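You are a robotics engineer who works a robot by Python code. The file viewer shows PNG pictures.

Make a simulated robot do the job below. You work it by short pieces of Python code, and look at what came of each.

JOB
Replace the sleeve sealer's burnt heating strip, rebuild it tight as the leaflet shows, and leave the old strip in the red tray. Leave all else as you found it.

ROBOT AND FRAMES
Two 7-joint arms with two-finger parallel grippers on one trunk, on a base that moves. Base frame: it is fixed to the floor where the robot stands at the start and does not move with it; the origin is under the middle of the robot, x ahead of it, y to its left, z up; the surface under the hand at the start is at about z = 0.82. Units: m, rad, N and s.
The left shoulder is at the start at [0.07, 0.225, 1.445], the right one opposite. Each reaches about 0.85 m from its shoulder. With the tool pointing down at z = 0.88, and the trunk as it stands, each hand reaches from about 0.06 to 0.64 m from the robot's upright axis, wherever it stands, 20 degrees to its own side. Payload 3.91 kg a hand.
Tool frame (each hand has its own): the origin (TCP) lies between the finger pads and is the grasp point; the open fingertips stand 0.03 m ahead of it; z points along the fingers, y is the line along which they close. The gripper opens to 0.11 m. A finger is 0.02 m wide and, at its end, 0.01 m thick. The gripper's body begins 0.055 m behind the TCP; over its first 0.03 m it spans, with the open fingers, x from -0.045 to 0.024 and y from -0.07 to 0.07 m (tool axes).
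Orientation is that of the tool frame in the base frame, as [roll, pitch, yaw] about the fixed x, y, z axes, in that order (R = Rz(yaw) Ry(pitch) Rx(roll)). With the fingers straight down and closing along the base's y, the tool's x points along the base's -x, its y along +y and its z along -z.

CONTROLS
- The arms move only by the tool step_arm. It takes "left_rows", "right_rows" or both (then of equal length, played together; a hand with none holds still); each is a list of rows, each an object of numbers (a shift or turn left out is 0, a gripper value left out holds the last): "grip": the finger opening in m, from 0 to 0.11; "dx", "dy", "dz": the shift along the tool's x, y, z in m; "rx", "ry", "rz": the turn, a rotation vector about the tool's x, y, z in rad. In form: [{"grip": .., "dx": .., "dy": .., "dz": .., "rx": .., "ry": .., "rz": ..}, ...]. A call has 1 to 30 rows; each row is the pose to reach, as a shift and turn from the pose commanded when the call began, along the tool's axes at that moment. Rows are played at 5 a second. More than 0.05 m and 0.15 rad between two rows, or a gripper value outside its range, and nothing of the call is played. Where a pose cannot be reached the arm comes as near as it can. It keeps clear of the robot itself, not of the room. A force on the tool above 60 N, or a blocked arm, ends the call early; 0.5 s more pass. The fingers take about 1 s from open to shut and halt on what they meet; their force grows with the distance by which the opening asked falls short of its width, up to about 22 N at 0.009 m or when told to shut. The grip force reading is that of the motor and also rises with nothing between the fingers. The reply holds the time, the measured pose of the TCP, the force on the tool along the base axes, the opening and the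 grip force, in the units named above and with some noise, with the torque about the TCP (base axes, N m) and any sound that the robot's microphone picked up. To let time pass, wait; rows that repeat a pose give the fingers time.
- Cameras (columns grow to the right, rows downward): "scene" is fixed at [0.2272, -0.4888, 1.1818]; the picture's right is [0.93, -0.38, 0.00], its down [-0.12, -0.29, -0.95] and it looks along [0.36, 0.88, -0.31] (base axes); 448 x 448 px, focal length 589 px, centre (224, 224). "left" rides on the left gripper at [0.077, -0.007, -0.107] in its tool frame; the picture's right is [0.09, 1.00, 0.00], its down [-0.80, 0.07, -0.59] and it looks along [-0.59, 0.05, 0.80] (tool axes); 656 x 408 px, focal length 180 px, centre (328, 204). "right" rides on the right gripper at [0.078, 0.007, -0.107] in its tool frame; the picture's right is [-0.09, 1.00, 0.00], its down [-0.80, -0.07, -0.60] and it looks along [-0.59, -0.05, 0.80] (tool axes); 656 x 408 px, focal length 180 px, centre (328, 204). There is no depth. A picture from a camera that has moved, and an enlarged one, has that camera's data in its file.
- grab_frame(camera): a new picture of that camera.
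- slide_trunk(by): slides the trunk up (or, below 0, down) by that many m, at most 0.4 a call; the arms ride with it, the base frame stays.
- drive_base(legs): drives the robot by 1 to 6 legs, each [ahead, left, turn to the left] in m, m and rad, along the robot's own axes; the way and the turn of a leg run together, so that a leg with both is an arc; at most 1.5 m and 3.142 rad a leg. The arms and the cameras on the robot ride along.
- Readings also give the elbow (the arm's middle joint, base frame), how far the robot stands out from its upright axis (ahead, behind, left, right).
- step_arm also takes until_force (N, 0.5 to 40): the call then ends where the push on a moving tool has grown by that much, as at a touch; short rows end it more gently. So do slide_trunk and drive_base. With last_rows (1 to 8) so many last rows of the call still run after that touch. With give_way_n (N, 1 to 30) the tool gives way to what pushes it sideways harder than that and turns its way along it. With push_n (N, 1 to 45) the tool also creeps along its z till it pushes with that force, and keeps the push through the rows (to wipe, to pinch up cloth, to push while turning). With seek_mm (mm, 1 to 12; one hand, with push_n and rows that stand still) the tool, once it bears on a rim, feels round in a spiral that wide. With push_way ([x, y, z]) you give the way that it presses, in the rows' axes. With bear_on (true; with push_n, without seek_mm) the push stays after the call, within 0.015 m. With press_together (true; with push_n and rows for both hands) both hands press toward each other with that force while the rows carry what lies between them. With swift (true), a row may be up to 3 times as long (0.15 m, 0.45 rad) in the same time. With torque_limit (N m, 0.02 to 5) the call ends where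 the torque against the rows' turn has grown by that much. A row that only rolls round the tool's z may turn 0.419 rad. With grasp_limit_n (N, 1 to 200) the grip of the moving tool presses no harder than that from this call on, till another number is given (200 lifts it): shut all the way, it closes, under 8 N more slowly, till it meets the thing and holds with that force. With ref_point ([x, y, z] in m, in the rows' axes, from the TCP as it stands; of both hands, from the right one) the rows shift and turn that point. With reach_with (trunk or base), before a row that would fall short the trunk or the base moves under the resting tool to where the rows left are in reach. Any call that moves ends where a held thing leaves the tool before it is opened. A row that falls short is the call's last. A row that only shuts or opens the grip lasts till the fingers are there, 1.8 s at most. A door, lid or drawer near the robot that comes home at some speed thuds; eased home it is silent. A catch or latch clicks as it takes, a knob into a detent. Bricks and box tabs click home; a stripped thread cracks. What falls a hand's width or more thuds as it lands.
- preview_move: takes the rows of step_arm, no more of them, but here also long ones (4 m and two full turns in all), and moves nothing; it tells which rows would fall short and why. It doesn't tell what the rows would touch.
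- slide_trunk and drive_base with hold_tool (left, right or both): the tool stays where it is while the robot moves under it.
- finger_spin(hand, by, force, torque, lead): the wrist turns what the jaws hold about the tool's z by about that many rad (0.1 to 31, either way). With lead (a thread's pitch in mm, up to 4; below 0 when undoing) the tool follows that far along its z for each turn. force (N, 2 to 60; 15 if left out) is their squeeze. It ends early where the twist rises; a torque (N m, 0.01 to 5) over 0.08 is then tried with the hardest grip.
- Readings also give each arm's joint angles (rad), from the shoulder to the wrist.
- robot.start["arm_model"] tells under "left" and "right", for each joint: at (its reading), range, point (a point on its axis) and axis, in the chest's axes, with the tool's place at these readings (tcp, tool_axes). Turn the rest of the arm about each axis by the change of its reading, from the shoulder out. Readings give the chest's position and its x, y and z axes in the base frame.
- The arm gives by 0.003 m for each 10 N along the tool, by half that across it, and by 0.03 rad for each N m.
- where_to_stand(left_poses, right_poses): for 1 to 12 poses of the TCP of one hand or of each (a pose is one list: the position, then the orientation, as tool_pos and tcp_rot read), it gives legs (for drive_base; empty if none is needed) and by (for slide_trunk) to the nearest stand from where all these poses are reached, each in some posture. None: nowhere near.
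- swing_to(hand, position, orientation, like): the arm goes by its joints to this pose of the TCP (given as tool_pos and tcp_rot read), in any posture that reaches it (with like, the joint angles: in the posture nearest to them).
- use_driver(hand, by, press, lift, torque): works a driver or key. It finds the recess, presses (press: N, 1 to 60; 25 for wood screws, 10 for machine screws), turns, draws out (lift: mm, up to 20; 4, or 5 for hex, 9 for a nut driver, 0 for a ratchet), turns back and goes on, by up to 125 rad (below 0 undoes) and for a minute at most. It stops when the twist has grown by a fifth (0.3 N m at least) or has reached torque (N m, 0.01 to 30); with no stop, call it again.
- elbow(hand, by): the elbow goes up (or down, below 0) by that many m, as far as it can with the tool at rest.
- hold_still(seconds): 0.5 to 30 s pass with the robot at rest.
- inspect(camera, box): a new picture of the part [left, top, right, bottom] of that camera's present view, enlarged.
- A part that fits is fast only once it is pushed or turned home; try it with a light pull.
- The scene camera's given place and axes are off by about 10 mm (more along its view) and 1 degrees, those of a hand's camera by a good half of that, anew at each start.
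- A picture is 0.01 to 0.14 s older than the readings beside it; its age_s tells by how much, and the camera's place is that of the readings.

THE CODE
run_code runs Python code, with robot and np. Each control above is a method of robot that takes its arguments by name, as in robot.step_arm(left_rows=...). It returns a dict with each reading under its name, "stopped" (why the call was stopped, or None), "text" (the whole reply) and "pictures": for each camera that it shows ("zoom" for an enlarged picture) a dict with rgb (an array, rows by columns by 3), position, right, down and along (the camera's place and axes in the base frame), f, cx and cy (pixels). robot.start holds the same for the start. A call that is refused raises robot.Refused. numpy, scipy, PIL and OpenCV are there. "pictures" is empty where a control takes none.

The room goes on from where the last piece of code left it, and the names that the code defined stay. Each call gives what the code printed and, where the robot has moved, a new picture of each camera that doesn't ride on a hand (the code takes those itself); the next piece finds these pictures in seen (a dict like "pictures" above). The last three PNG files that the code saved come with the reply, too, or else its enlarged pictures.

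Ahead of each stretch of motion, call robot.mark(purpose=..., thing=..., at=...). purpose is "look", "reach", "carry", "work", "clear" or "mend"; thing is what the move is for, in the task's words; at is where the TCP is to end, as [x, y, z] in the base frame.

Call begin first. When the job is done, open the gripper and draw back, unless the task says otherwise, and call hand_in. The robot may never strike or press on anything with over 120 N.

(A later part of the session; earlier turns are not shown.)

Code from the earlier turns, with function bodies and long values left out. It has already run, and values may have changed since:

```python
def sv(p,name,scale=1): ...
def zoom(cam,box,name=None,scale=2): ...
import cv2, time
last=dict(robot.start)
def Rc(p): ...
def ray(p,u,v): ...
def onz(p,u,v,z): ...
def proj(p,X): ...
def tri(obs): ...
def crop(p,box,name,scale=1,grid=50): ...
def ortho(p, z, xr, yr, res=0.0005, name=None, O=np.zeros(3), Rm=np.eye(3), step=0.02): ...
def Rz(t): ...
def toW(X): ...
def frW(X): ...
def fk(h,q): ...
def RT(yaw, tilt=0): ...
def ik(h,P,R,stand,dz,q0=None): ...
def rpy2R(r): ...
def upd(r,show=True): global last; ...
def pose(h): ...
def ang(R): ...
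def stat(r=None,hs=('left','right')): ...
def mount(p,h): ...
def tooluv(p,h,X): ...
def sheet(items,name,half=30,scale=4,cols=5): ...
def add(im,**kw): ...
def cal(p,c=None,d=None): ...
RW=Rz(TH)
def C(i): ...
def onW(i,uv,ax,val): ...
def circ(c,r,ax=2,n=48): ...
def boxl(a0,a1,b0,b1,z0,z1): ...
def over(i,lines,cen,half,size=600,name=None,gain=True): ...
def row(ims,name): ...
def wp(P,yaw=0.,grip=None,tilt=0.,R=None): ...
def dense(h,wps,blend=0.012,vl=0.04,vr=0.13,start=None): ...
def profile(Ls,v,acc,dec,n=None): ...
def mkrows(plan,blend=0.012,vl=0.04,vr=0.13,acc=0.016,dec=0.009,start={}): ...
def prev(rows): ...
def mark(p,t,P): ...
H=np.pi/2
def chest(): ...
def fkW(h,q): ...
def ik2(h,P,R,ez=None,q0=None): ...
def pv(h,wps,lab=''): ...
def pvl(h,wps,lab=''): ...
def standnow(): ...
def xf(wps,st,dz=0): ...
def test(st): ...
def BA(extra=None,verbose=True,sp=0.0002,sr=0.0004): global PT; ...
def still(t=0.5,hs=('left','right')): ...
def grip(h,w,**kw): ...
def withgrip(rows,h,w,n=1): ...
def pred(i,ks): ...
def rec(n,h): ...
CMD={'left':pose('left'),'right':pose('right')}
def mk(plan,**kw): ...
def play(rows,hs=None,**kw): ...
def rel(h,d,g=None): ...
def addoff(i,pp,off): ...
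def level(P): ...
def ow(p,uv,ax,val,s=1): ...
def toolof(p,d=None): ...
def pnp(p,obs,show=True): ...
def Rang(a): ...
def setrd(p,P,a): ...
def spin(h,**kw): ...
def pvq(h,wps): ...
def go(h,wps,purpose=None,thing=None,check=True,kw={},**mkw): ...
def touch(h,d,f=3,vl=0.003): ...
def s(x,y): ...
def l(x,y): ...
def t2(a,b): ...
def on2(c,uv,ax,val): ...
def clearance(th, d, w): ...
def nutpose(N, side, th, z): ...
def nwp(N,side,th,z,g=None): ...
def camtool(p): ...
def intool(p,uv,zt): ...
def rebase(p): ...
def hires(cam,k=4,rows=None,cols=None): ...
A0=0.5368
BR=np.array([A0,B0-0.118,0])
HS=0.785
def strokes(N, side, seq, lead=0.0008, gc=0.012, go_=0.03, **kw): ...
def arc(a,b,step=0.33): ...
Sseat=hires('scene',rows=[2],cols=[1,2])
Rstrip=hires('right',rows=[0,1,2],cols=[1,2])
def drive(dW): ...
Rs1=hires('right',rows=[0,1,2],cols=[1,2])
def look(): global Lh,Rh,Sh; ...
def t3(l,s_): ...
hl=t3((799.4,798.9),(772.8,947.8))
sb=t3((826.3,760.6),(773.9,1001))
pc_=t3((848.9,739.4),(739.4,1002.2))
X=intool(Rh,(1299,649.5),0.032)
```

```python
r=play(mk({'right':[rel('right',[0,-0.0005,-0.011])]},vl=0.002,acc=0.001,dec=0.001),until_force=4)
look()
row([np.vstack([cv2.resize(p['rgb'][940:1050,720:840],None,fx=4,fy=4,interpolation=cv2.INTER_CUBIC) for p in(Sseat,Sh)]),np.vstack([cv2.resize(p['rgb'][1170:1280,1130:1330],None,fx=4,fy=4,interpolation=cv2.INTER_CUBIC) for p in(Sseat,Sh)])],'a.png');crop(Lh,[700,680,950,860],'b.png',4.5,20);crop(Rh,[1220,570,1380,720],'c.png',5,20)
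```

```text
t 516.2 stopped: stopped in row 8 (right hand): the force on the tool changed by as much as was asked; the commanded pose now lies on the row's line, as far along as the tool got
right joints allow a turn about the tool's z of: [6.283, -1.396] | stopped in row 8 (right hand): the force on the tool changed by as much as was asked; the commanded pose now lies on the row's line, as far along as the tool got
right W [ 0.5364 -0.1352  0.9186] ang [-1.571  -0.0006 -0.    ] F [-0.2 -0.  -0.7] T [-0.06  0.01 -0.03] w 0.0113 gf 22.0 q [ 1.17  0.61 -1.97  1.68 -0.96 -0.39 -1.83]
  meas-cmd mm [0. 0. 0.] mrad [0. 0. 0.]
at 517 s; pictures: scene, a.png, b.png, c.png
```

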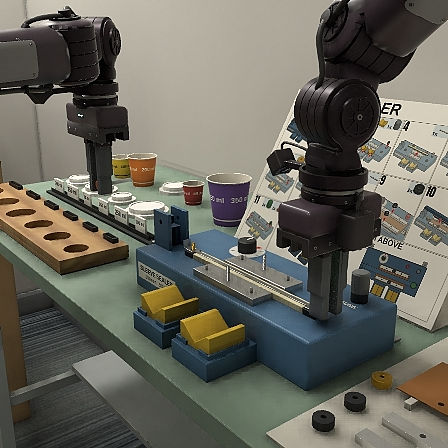

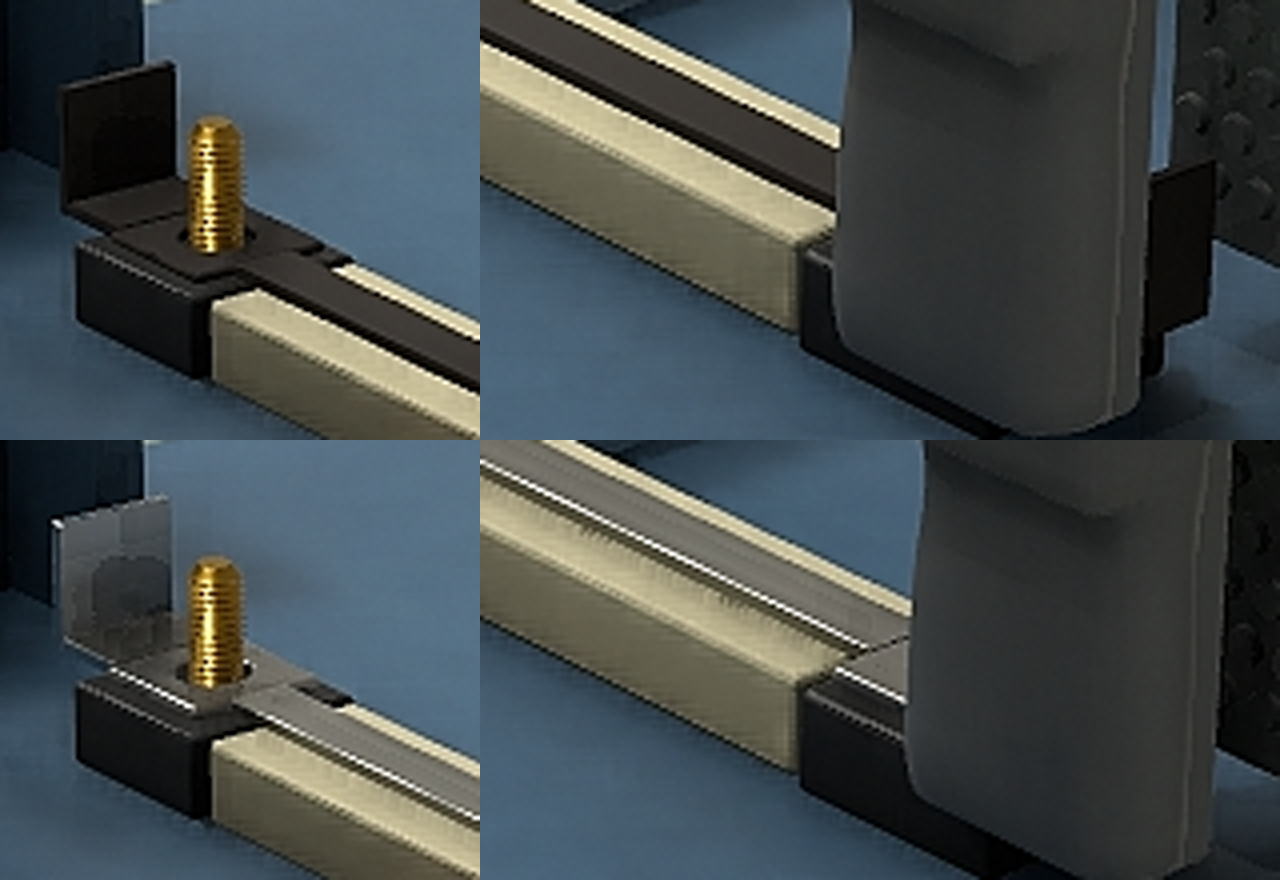

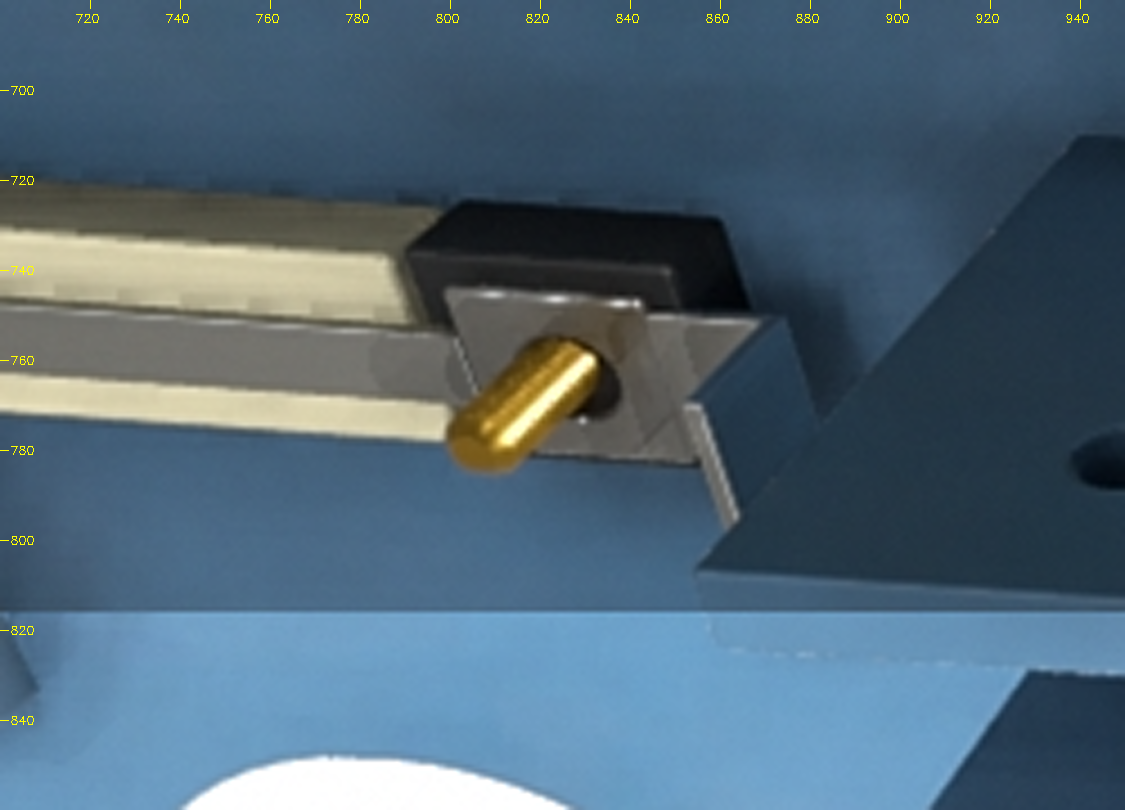

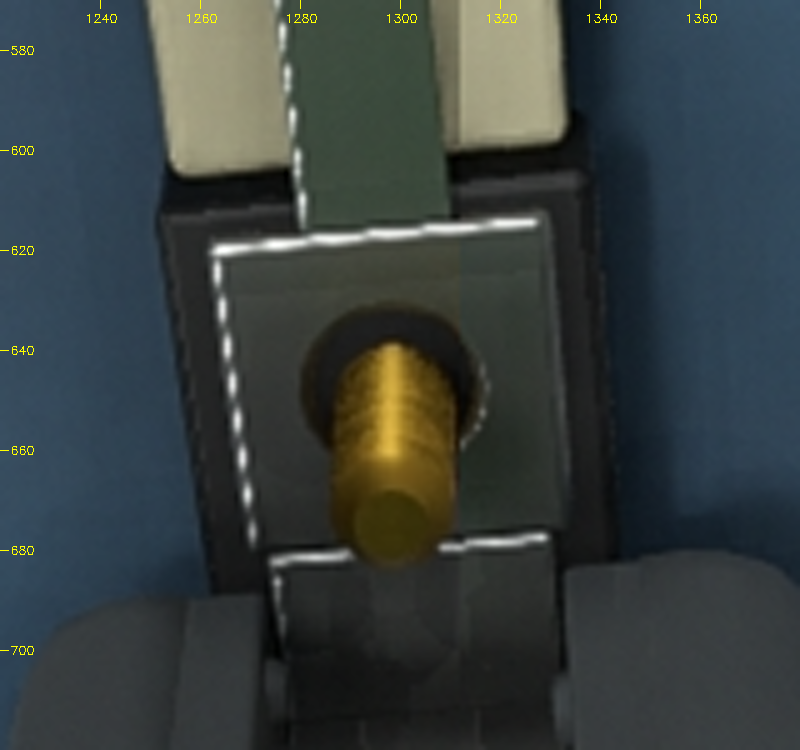

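```python
stat()
Sh=hires('scene',rows=[1,2,3],cols=[1,2,3])
print(Sh['rgb'].shape)
crop(Sh,[448,700,1792,1792],'s.png',1,100)
Rh=hires('right',rows=[0,1,2,3],cols=[0,1,2,3])
crop(Rh,[0,0,2624,1632],'r.png',0.6,200)
```

```text
left W [0.4744 0.2749 0.9815] ang [-0.0028  0.001   0.0016] F [0.5 1.  0.5] T [0.   0.   0.04] w 0.0166 gf 22.0 q [-0.05  0.07 -0.03  1.76  0.48 -1.72 -0.73]
right W [ 0.5362 -0.1352  0.9187] ang [-1.571  -0.0006 -0.    ] F [ 0.7  0.1 -0.8] T [-0.01 -0.01 -0.05] w 0.0113 gf 21.9 q [ 1.17  0.61 -1.97  1.68 -0.96 -0.39 -1.83]
(1792, 1792, 3)
at 517 s; pictures: s.png, r.png
```

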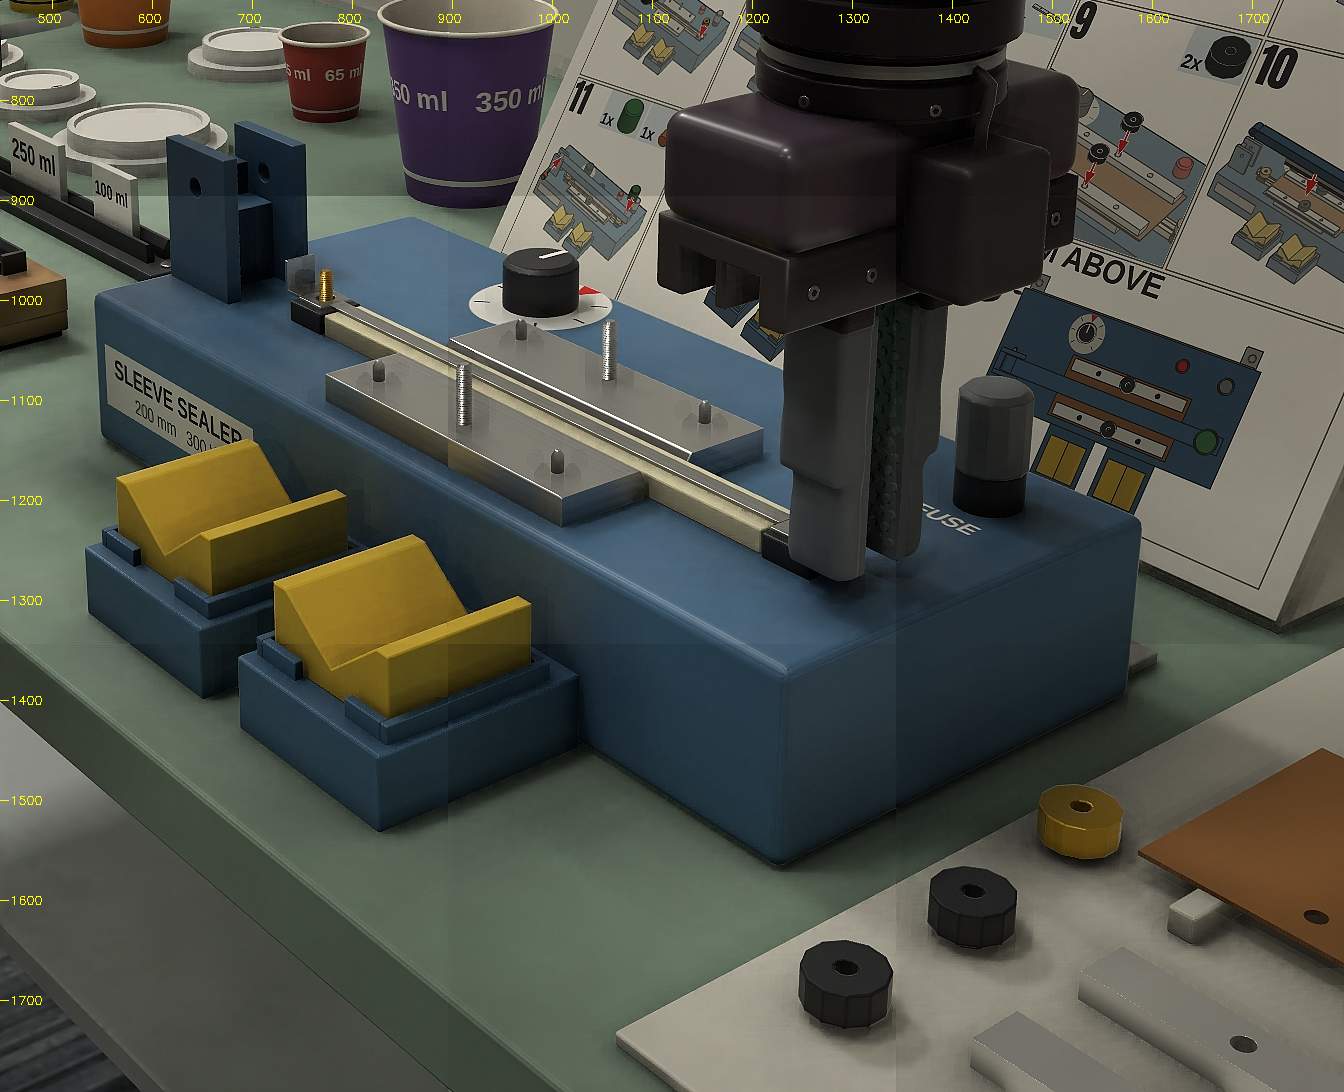

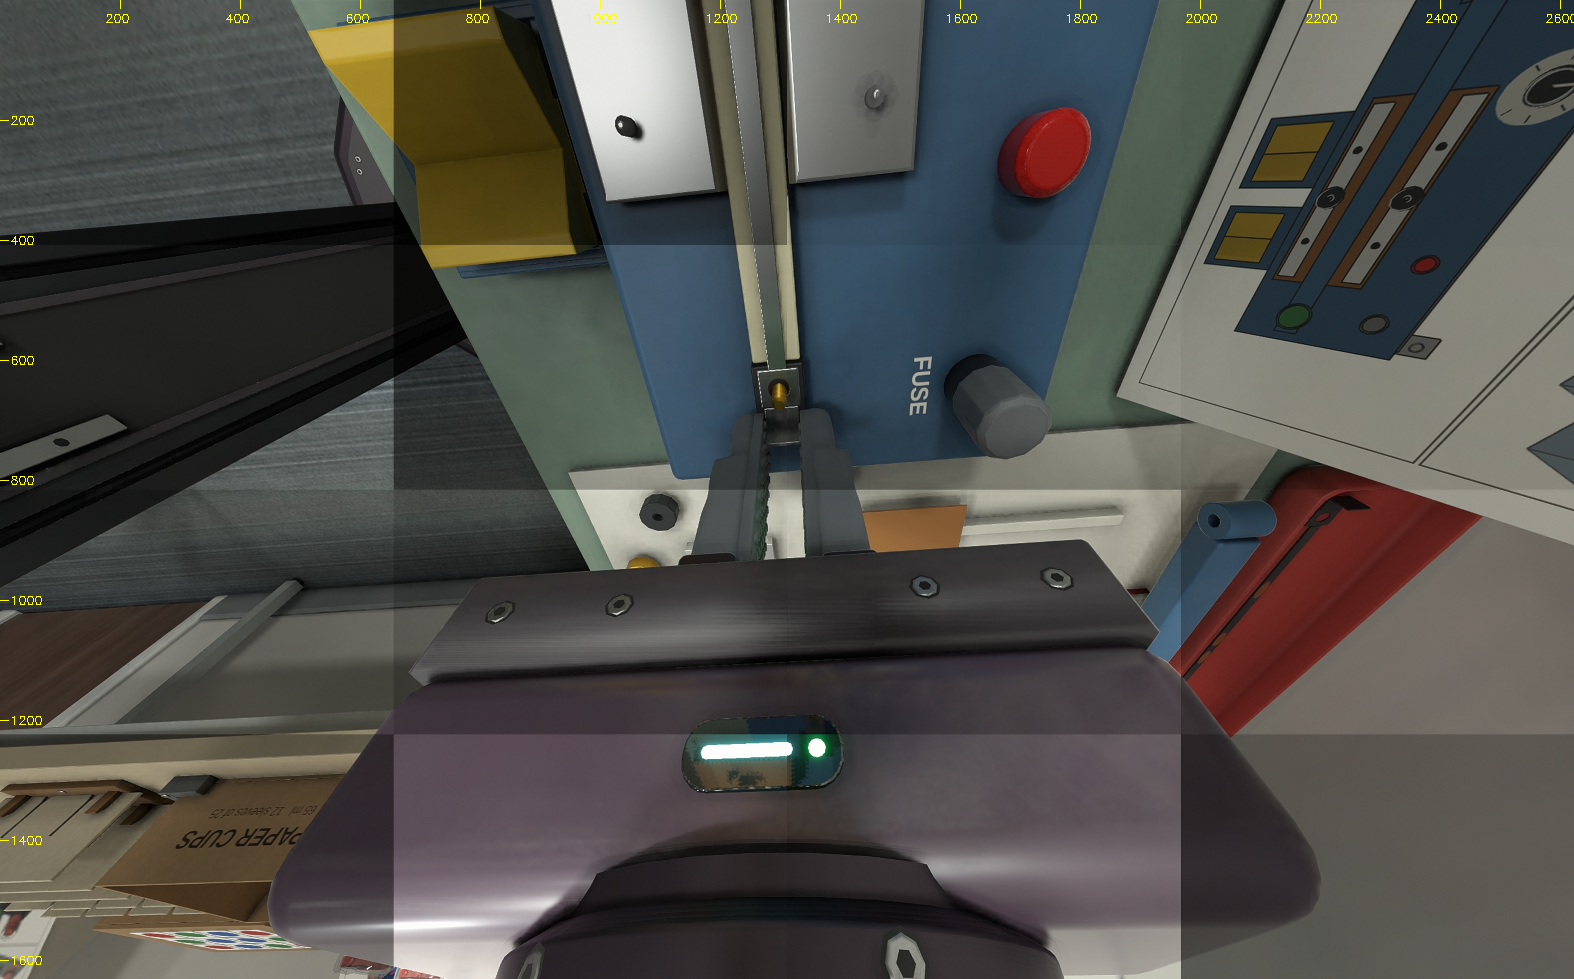

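```python
crop(Sh,[1200,1440,1620,1760],'s.png',3,20)
for uv in [(1528,1506),(1420,1591),(1294,1668)]:
    print(onW(Sh,uv,2,0.8335))
print('studs', onW(Sh,(773,971),2,0.8985), onW(Sh,(911,1066),2,0.908), onW(Sh,(1058,1022),2,0.908))
```

```text
[ 0.5567 -0.2026  0.8335]
[ 0.5038 -0.2104  0.8335]
[ 0.4556 -0.2127  0.8335]
studs [0.5366 0.1184 0.8985] [ 0.5054 -0.0009  0.908 ] [ 0.5666 -0.0002  0.908 ]
at 517 s; pictures: s.png
```

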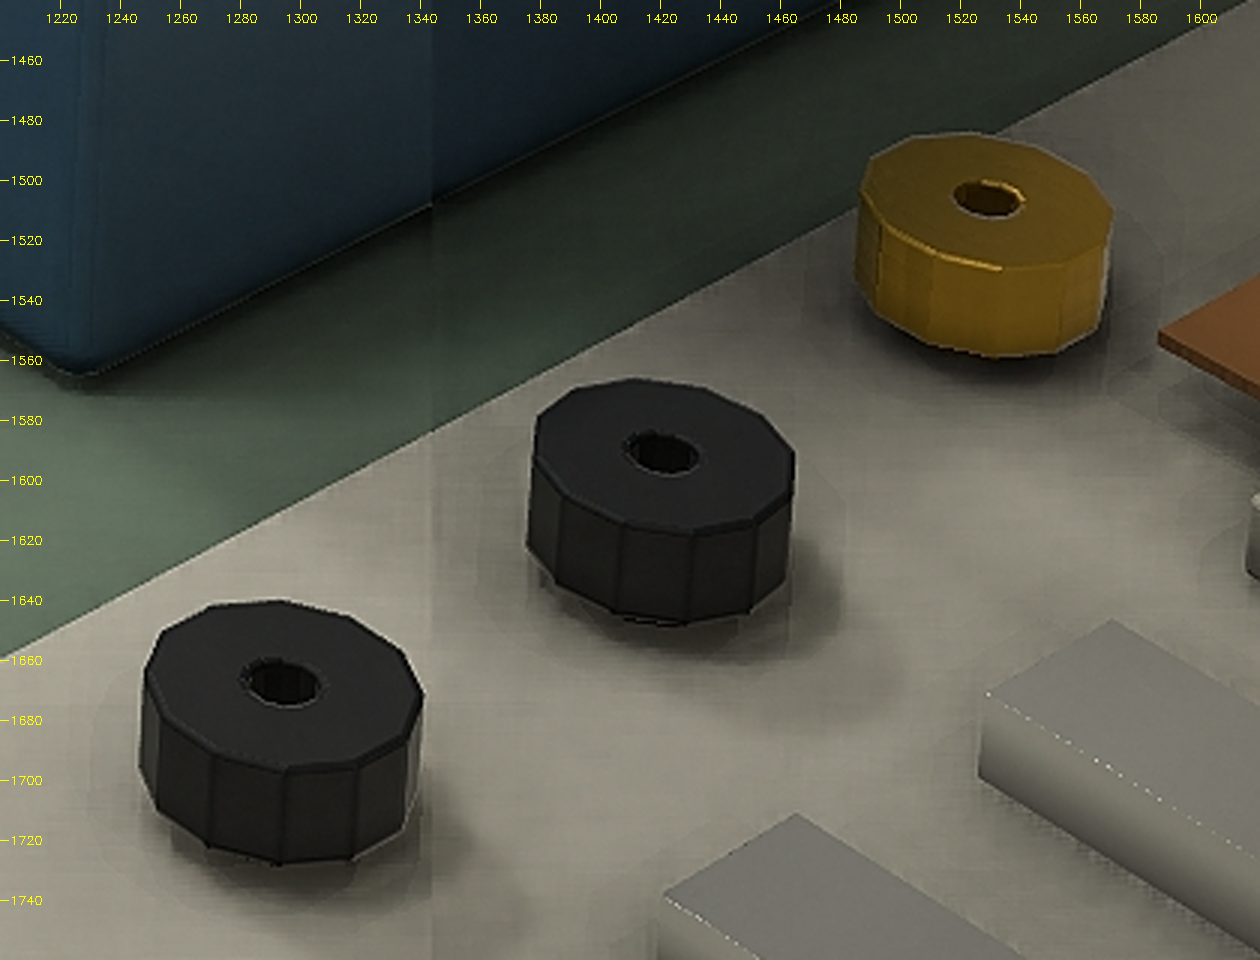

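```python
PBR=np.array([0.5565,-0.2037])
mark('clear','new heating strip',[0.5364,-0.137,0.945])
grip('right',0.022)
w=[wp([0.5364,-0.1355,0.942],-H,0.024),wp([0.553,-0.194,0.938],-H,0.032),nwp(PBR,1,0,0.915,0.032),nwp(PBR,1,0,0.8552,0.032)]
go('right',w,'reach','brass nut (right)')
Sh=hires('scene',rows=[2,3],cols=[1,2,3])
crop(Sh,[600,900,1792,1700],'s.png',1,100)
zr=zoom('right',[275,145,385,213],'r.png',2)
```

```text
t 517.5 stopped: None
right joints allow a turn about the tool's z of: [6.283, -1.396]
right W [ 0.5368 -0.1346  0.9175] ang [-1.571   0.0006  0.    ] F [-0.2  0.4  0.3] T [-0.01 -0.02 -0.01] w 0.0223 gf 0.1 q [ 1.17  0.61 -1.97  1.68 -0.96 -0.39 -1.83]
  meas-cmd mm [ 0.4  0.6 -1.1] mrad [0.  1.2 0. ]
t 519.4 stopped: None
right joints allow a turn about the tool's z of: [6.283, -1.222]
right W [ 0.5579 -0.1976  0.8543] ang [-1.572  -0.0006 -0.003 ] F [-0.3 -0.6  0.7] T [ 0.03  0.02 -0.01] w 0.0325 gf 0.1 q [ 1.07  0.68 -2.04  1.5  -0.76 -0.34 -2.07]
  meas-cmd mm [ 1.4  0.6 -0.9] mrad [-3.  -0.6 -1.2]
at 519 s; pictures: scene, s.png, r.png
```

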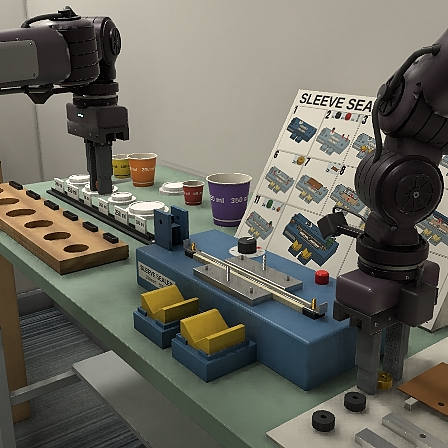

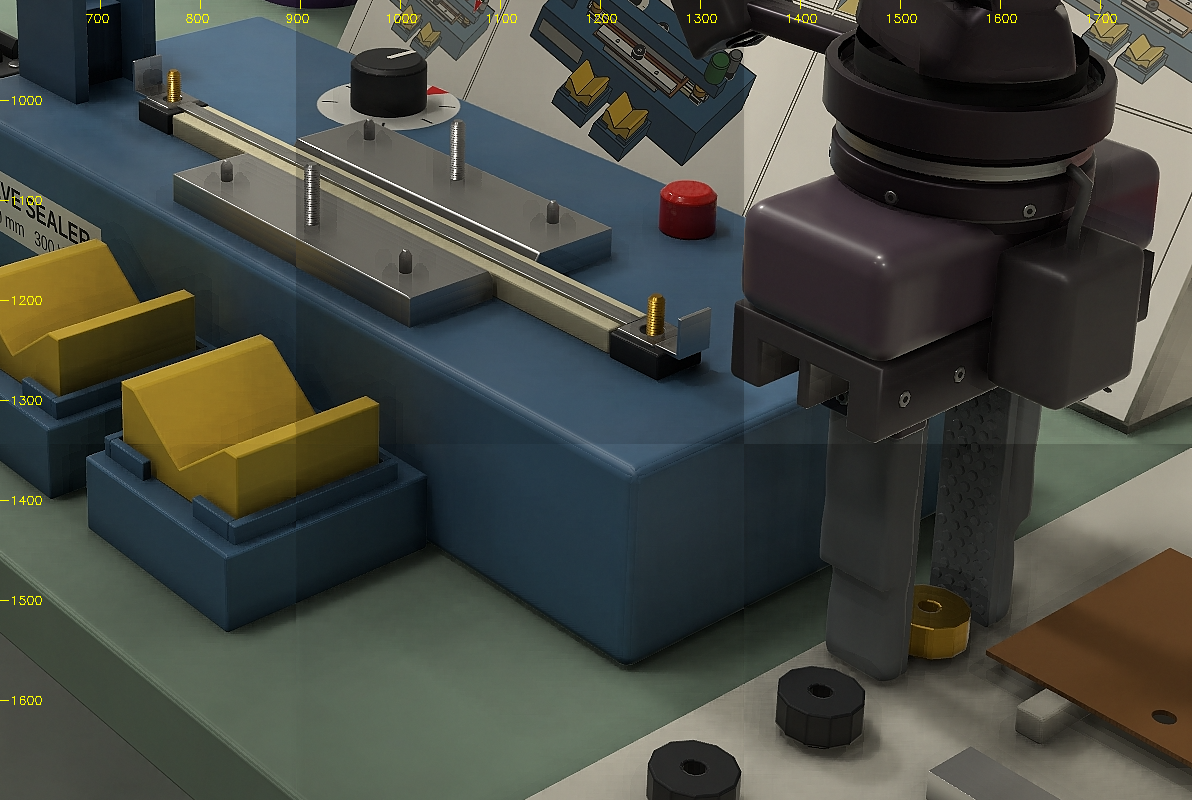

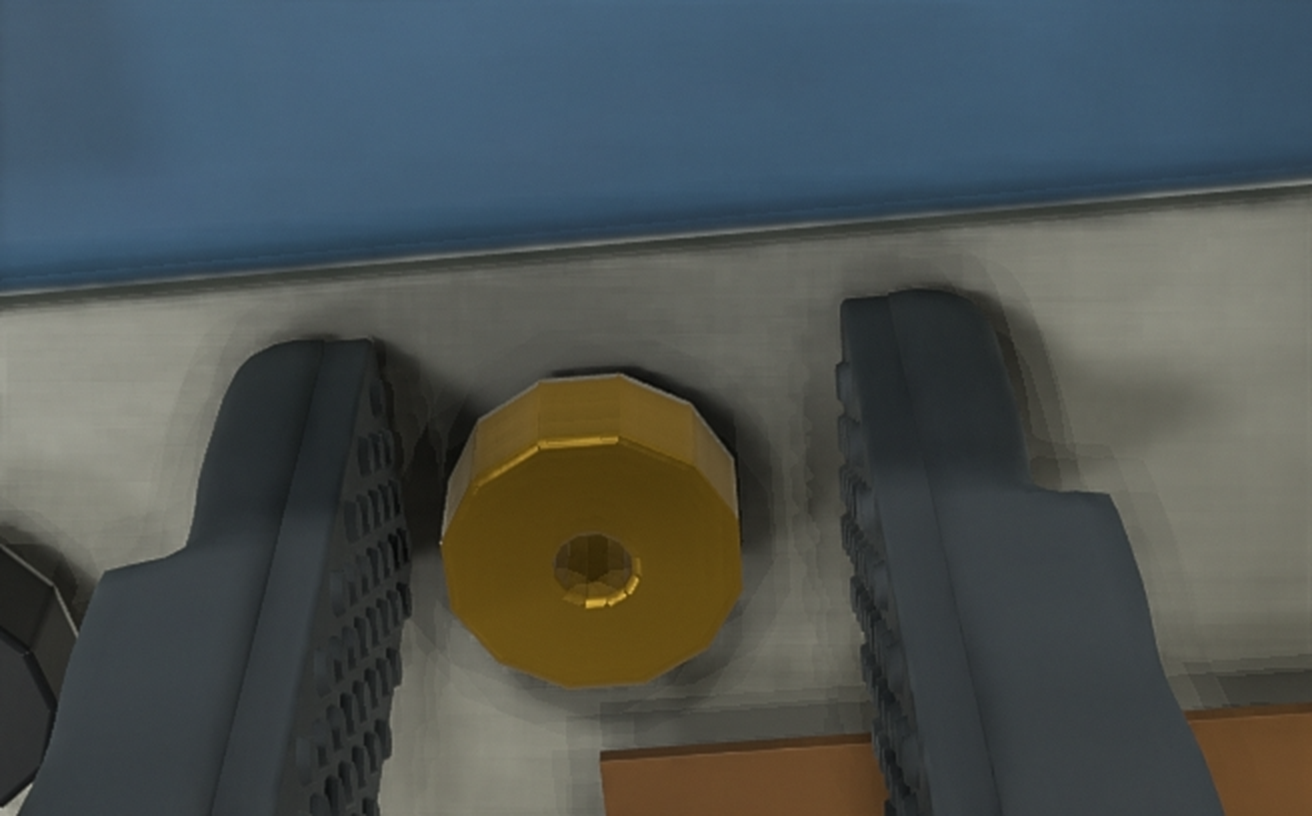

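```python
print(zr['rgb'].shape)
print(intool(zr,(595/2,566/2),0.0208), onW(zr,(595/2,566/2),2,0.8335))
print('right stud top', onW(Sh,(1257,1196),2,0.8985))
crop(Sh,[1180,1160,1340,1300],'s.png',6,20)
```

```text
(408, 656, 3)
Traceback (most recent call last):
  File "code92", line 2, in <module>
    print(intool(zr,(595/2,566/2),0.0208), onW(zr,(595/2,566/2),2,0.8335))
          ~~~~~~^^^^^^^^^^^^^^^^^^^^^^^^^
  File "code66", line 4, in intool
    def intool(p,uv,zt): return onz(camtool(p),uv[0],uv[1],zt)
                                    ~~~~~~~^^^
  File "code66", line 3, in camtool
    t,R=MT[p['cam']];return cal(dict(position=t,right=R[:,0],down=R[:,1],along=R[:,2],f=p['f'],cx=p['cx'],cy=p['cy'],cam=p['cam']))
           ~^^^^^^^
KeyError: 'cam'
at 519 s; pictures: none, as the robot has not moved
```

```python
def zm(cam,box,name=None,scale=2):
    z=zoom(cam,box,name,scale);z['cam']=cam
    if cam!='scene':
        z['tp'],z['tR']=pose(cam);rebase(z)
    return z
zr=zm('right',[275,145,385,213])
print(intool(zr,(595/2,566/2),0.0208), onW(zr,(595/2,566/2),2,0.8335))
print('right stud top', onW(Sh,(1257,1196),2,0.8985))
crop(Sh,[1180,1160,1340,1300],'s.png',6,20)
```

```text
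[-0.0053 -0.0021  0.0208] [ 0.5558 -0.203   0.8335]
right stud top [ 0.5368 -0.1181  0.8985]
at 519 s; pictures: s.png
```

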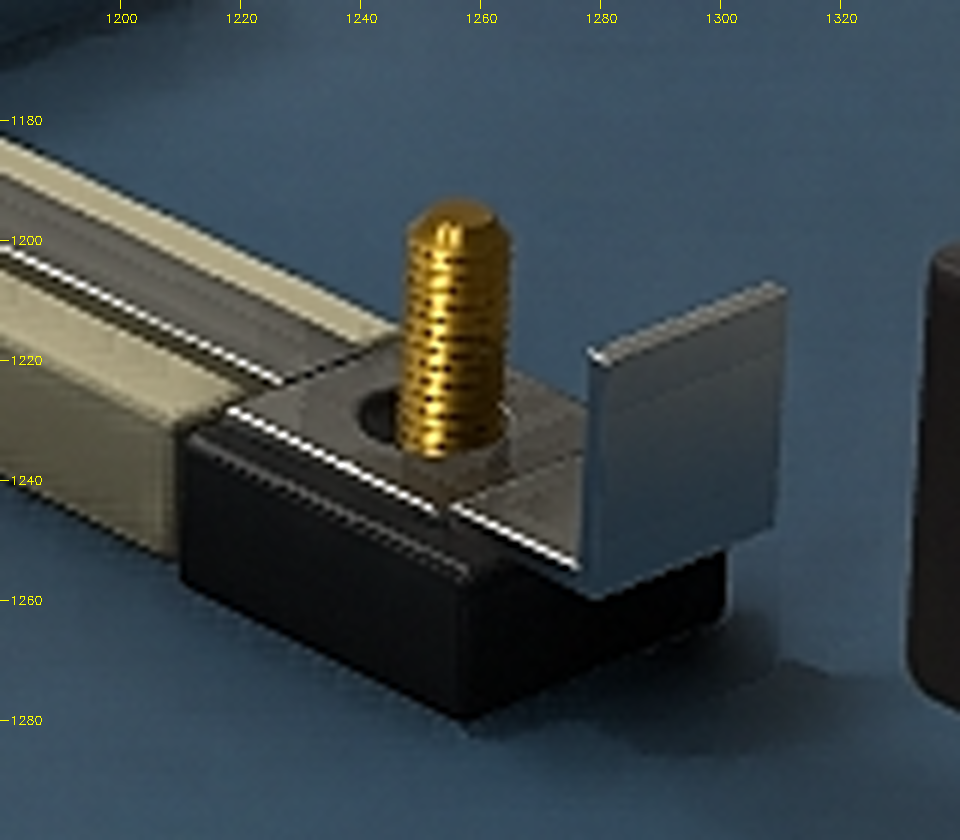

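```python
grip('right',0.012)
rec('brassRpick','right')
zr0=zm('right',[275,145,385,213])
p=toW(pose('right')[0])
w=[nwp(PBR,1,0,0.915),nwp([0.553,-0.190],1,0.15,0.946),nwp([BR[0]+0.001,BR[1]-0.006],1,0.75,0.946),nwp(BR,1,HS,0.9345)]
go('right',w,'carry','brass nut (right)')
zr=zm('right',[275,145,385,213])
zs=zm('scene',[275,260,350,335])
row([zr0['rgb'],zr['rgb'],cv2.resize(zs['rgb'],(408,408))],'r.png')
```

```text
t 520.4 stopped: None
right joints allow a turn about the tool's z of: [6.283, -1.222]
right W [ 0.5587 -0.1995  0.8547] ang [-1.572  -0.0006 -0.003 ] F [ 0.5 -0.2 -0.9] T [ 0.    0.01 -0.02] w 0.0207 gf 17.9 q [ 1.07  0.68 -2.04  1.5  -0.76 -0.33 -2.07]
  meas-cmd mm [ 2.2 -1.3 -0.5] mrad [-3.  -0.6 -1.2]
rec brassRpick [ 0.5587 -0.1995  0.8547] [-1.572  -0.0006 -0.003 ]
t 523.0 stopped: None
right joints allow a turn about the tool's z of: [5.934, -0.698]
right W [ 0.5341 -0.1137  0.933 ] ang [-0.79    0.0047 -0.0004] F [-0.3  0.8 -0.9] T [ 0.03  0.03 -0.02] w 0.0207 gf 18.2 q [ 1.29  0.52 -2.07  1.7  -0.95 -0.32 -2.48]
  meas-cmd mm [ 1.2  0.3 -1.5] mrad [-0.4  4.7 -4.2]
at 523 s; pictures: scene, r.png
```

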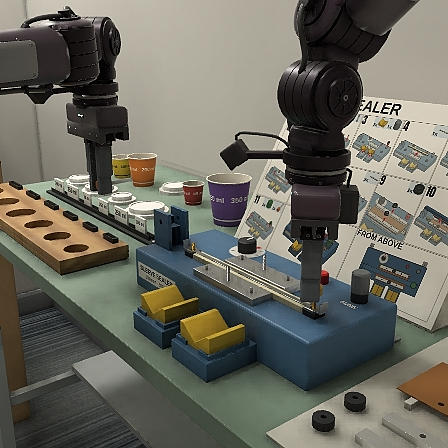

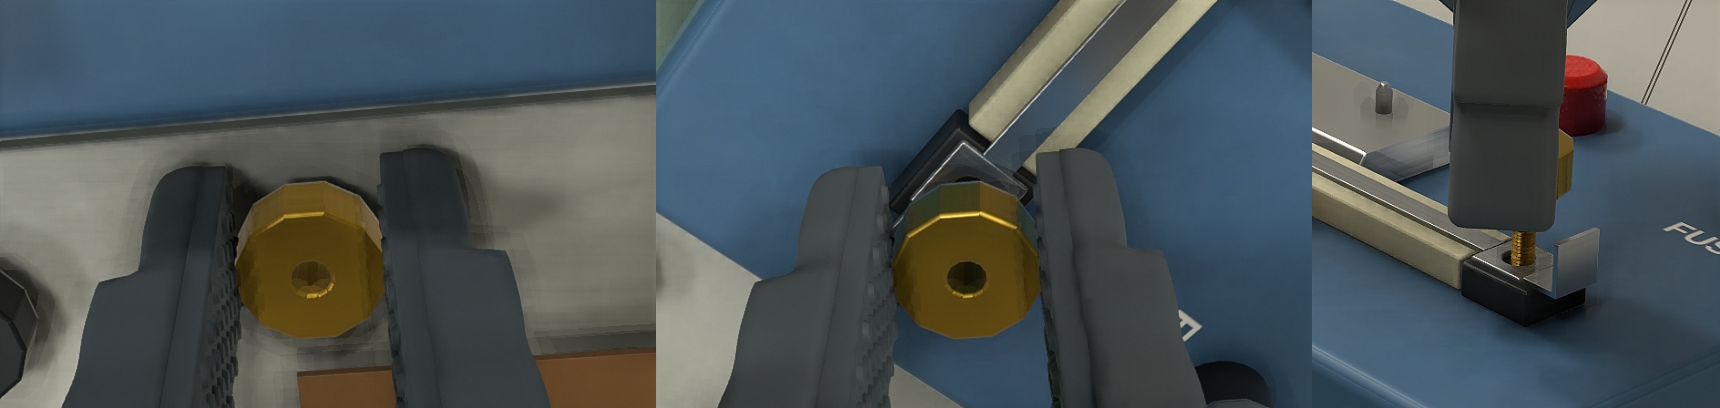

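```python
def nutc(z,zt,box=None,show=None):
    # centre of the nut's top hole, picked by hand: returns tool + W
    pass
sv(zr,'r.png',2)
for uv in [(310,278)]:
    print(intool(zr,uv,0.0210), onW(zr,uv,2,toW(pose('right')[0])[2]-0.0210))
ortho(C(zr),0.888,(0.515,0.56),(-0.14,-0.09),0.00008,'o.png',Rm=RW,step=0.005);
print(BR)
```

```text
[-0.0047 -0.0003  0.021 ] [ 0.5372 -0.1172  0.912 ]
[ 0.5368 -0.1179  0.    ]
at 523 s; pictures: r.png, o.png
```

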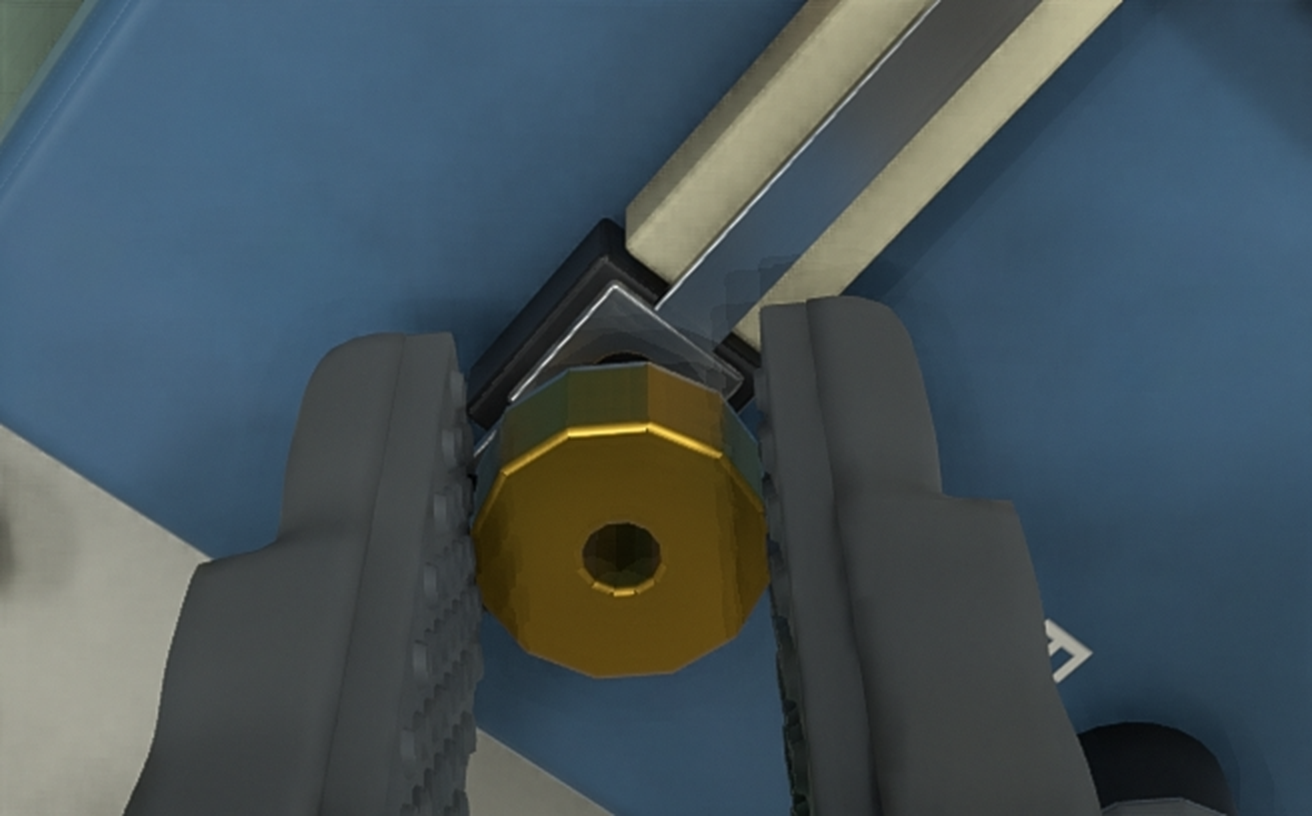

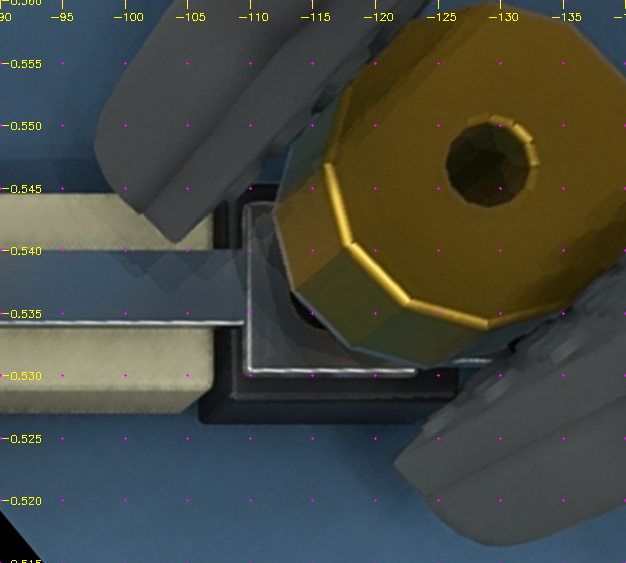

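```python
mark('carry','brass nut (right)',[0.5335,-0.1145,0.9243])
rows=mk({'right':[rel('right',[-0.0001,-0.0005,-0.002]),rel('right',[-0.0001,-0.0005,-0.0115])]},vl=0.003,acc=0.002,dec=0.002,blend=0.001)
r=play(rows,until_force=3)
zr=zm('right',[275,145,385,213])
zs=zm('scene',[275,260,350,335])
row([zr['rgb'],cv2.resize(zs['rgb'],(408,408))],'r.png')
```

```text
t 524.3 stopped: stopped in row 4 (right hand): the force on the tool changed by as much as was asked; the commanded pose now lies on the row's line, as far along as the tool got
right joints allow a turn about the tool's z of: [5.934, -0.698] | stopped in row 4 (right hand): the force on the tool changed by as much as was asked; the commanded pose now lies on the row's line, as far along as the tool got
right W [ 0.5337 -0.1143  0.9298] ang [-0.793   0.0061  0.001 ] F [ 0.8  0.7 -0.7] T [-0.03 -0.02  0.  ] w 0.0207 gf 17.7 q [ 1.28  0.52 -2.08  1.69 -0.94 -0.32 -2.49]
  meas-cmd mm [0. 0. 0.] mrad [0. 0. 0.]
at 524 s; pictures: scene, r.png
```

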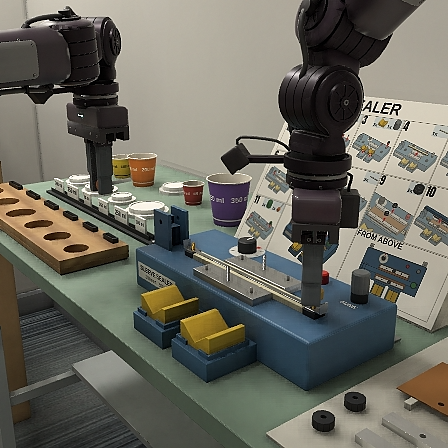

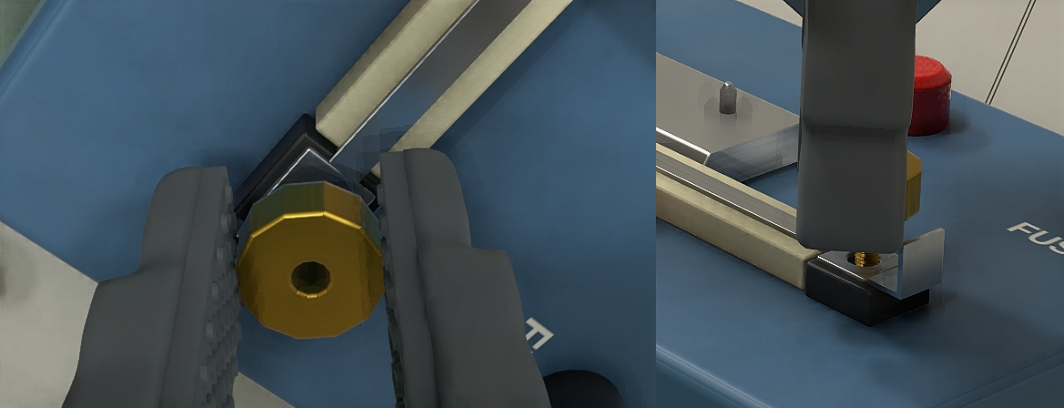

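```python
print(r['text'])
r=touch('right',[0,0,-0.0068],6,vl=0.002)
zr=zm('right',[275,145,385,213])
zs=zm('scene',[275,260,350,335])
row([zr['rgb'],cv2.resize(zs['rgb'],(408,408))],'r.png')
```

```text
clock: 524.3
left_tool_pos: [0.3853, 0.3907, 0.9815]
left_tcp_rot: [3.14, -0.001, -2.877]
left_ft_force: [-0.1, -0.1, -0.5]
left_torque: [0.0, -0.04, 0.02]
left_grip_width: 0.0166
left_grasp_force: 22.2
left_joint angles: [-0.051, 0.072, -0.033, 1.758, 0.476, -1.717, -0.731]
left_elbow: [0.0953, 0.1817, 1.1433]
right_tool_pos: [0.5449, 0.0308, 0.9298]
right_tcp_rot: [-3.138, -0.005, 2.616]
right_ft_force: [0.6, 0.9, -0.7]
right_torque: [-0.02, -0.03, 0.0]
right_grip_width: 0.0207
right_grasp_force: 17.7
right_joint angles: [1.279, 0.518, -2.079, 1.691, -0.944, -0.323, -2.491]
right_elbow: [0.6313, -0.1954, 1.3555]
right joints allow a turn about the tool's z of: [5.934, -0.698]
trunk travel left (down, up): [-0.939, 0.001]
robot x, y, heading: [0.1662, -0.0646, 0.563]
stands out: [0.481, 0.265, 0.326, 0.436]
chest position: [0.1681, -0.0604, 1.4432]
chest axes: [[0.8451, 0.5346, -0.0038], [-0.5346, 0.8451, 0.0], [0.0032, 0.002, 1.0]]
stopped in row 4 (right hand): the force on the tool changed by as much as was asked; the commanded pose now lies on the row's line, as far along as the tool got
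t 526.1 stopped: stopped in row 5 (right hand): the force on the tool changed by as much as was asked; the commanded pose now lies on the row's line, as far along as the tool got
right joints allow a turn about the tool's z of: [6.109, -0.698] | stopped in row 5 (right hand): the force on the tool changed by as much as was asked; the commanded pose now lies on the row's line, as far along as the tool got
right W [ 0.5347 -0.1159  0.9226] ang [-0.793   0.0039  0.0017] F [ 2.6 -0.6 -0.5] T [ 0.01 -0.09 -0.01] w 0.0207 gf 18.2 q [ 1.27  0.51 -2.08  1.67 -0.93 -0.33 -2.5 ]
  meas-cmd mm [0. 0. 0.] mrad [0. 0. 0.]
at 526 s; pictures: scene, r.png
```

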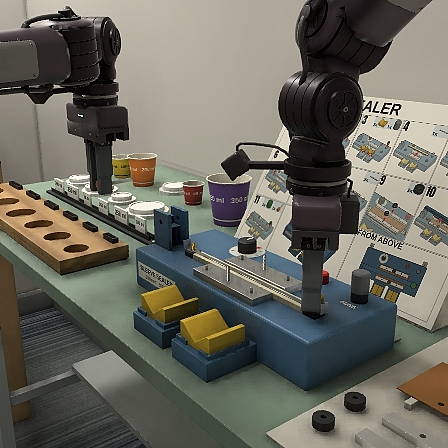

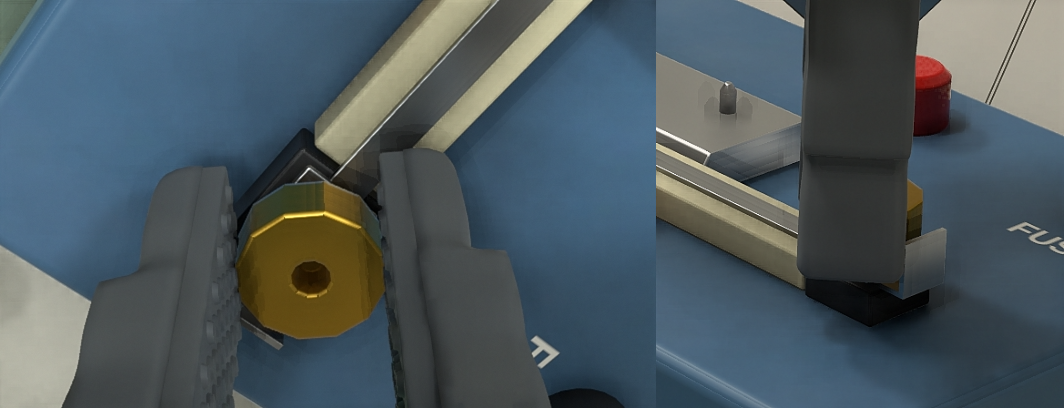

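```python
sv(zr,'r.png',2)
print(onW(zr,(310,278),2,toW(pose('right')[0])[2]-0.0210))
ortho(C(zr),0.888,(0.515,0.56),(-0.14,-0.09),0.00008,'o.png',Rm=RW,step=0.005);
```

```text
[ 0.5377 -0.1194  0.9016]
at 526 s; pictures: r.png, o.png
```

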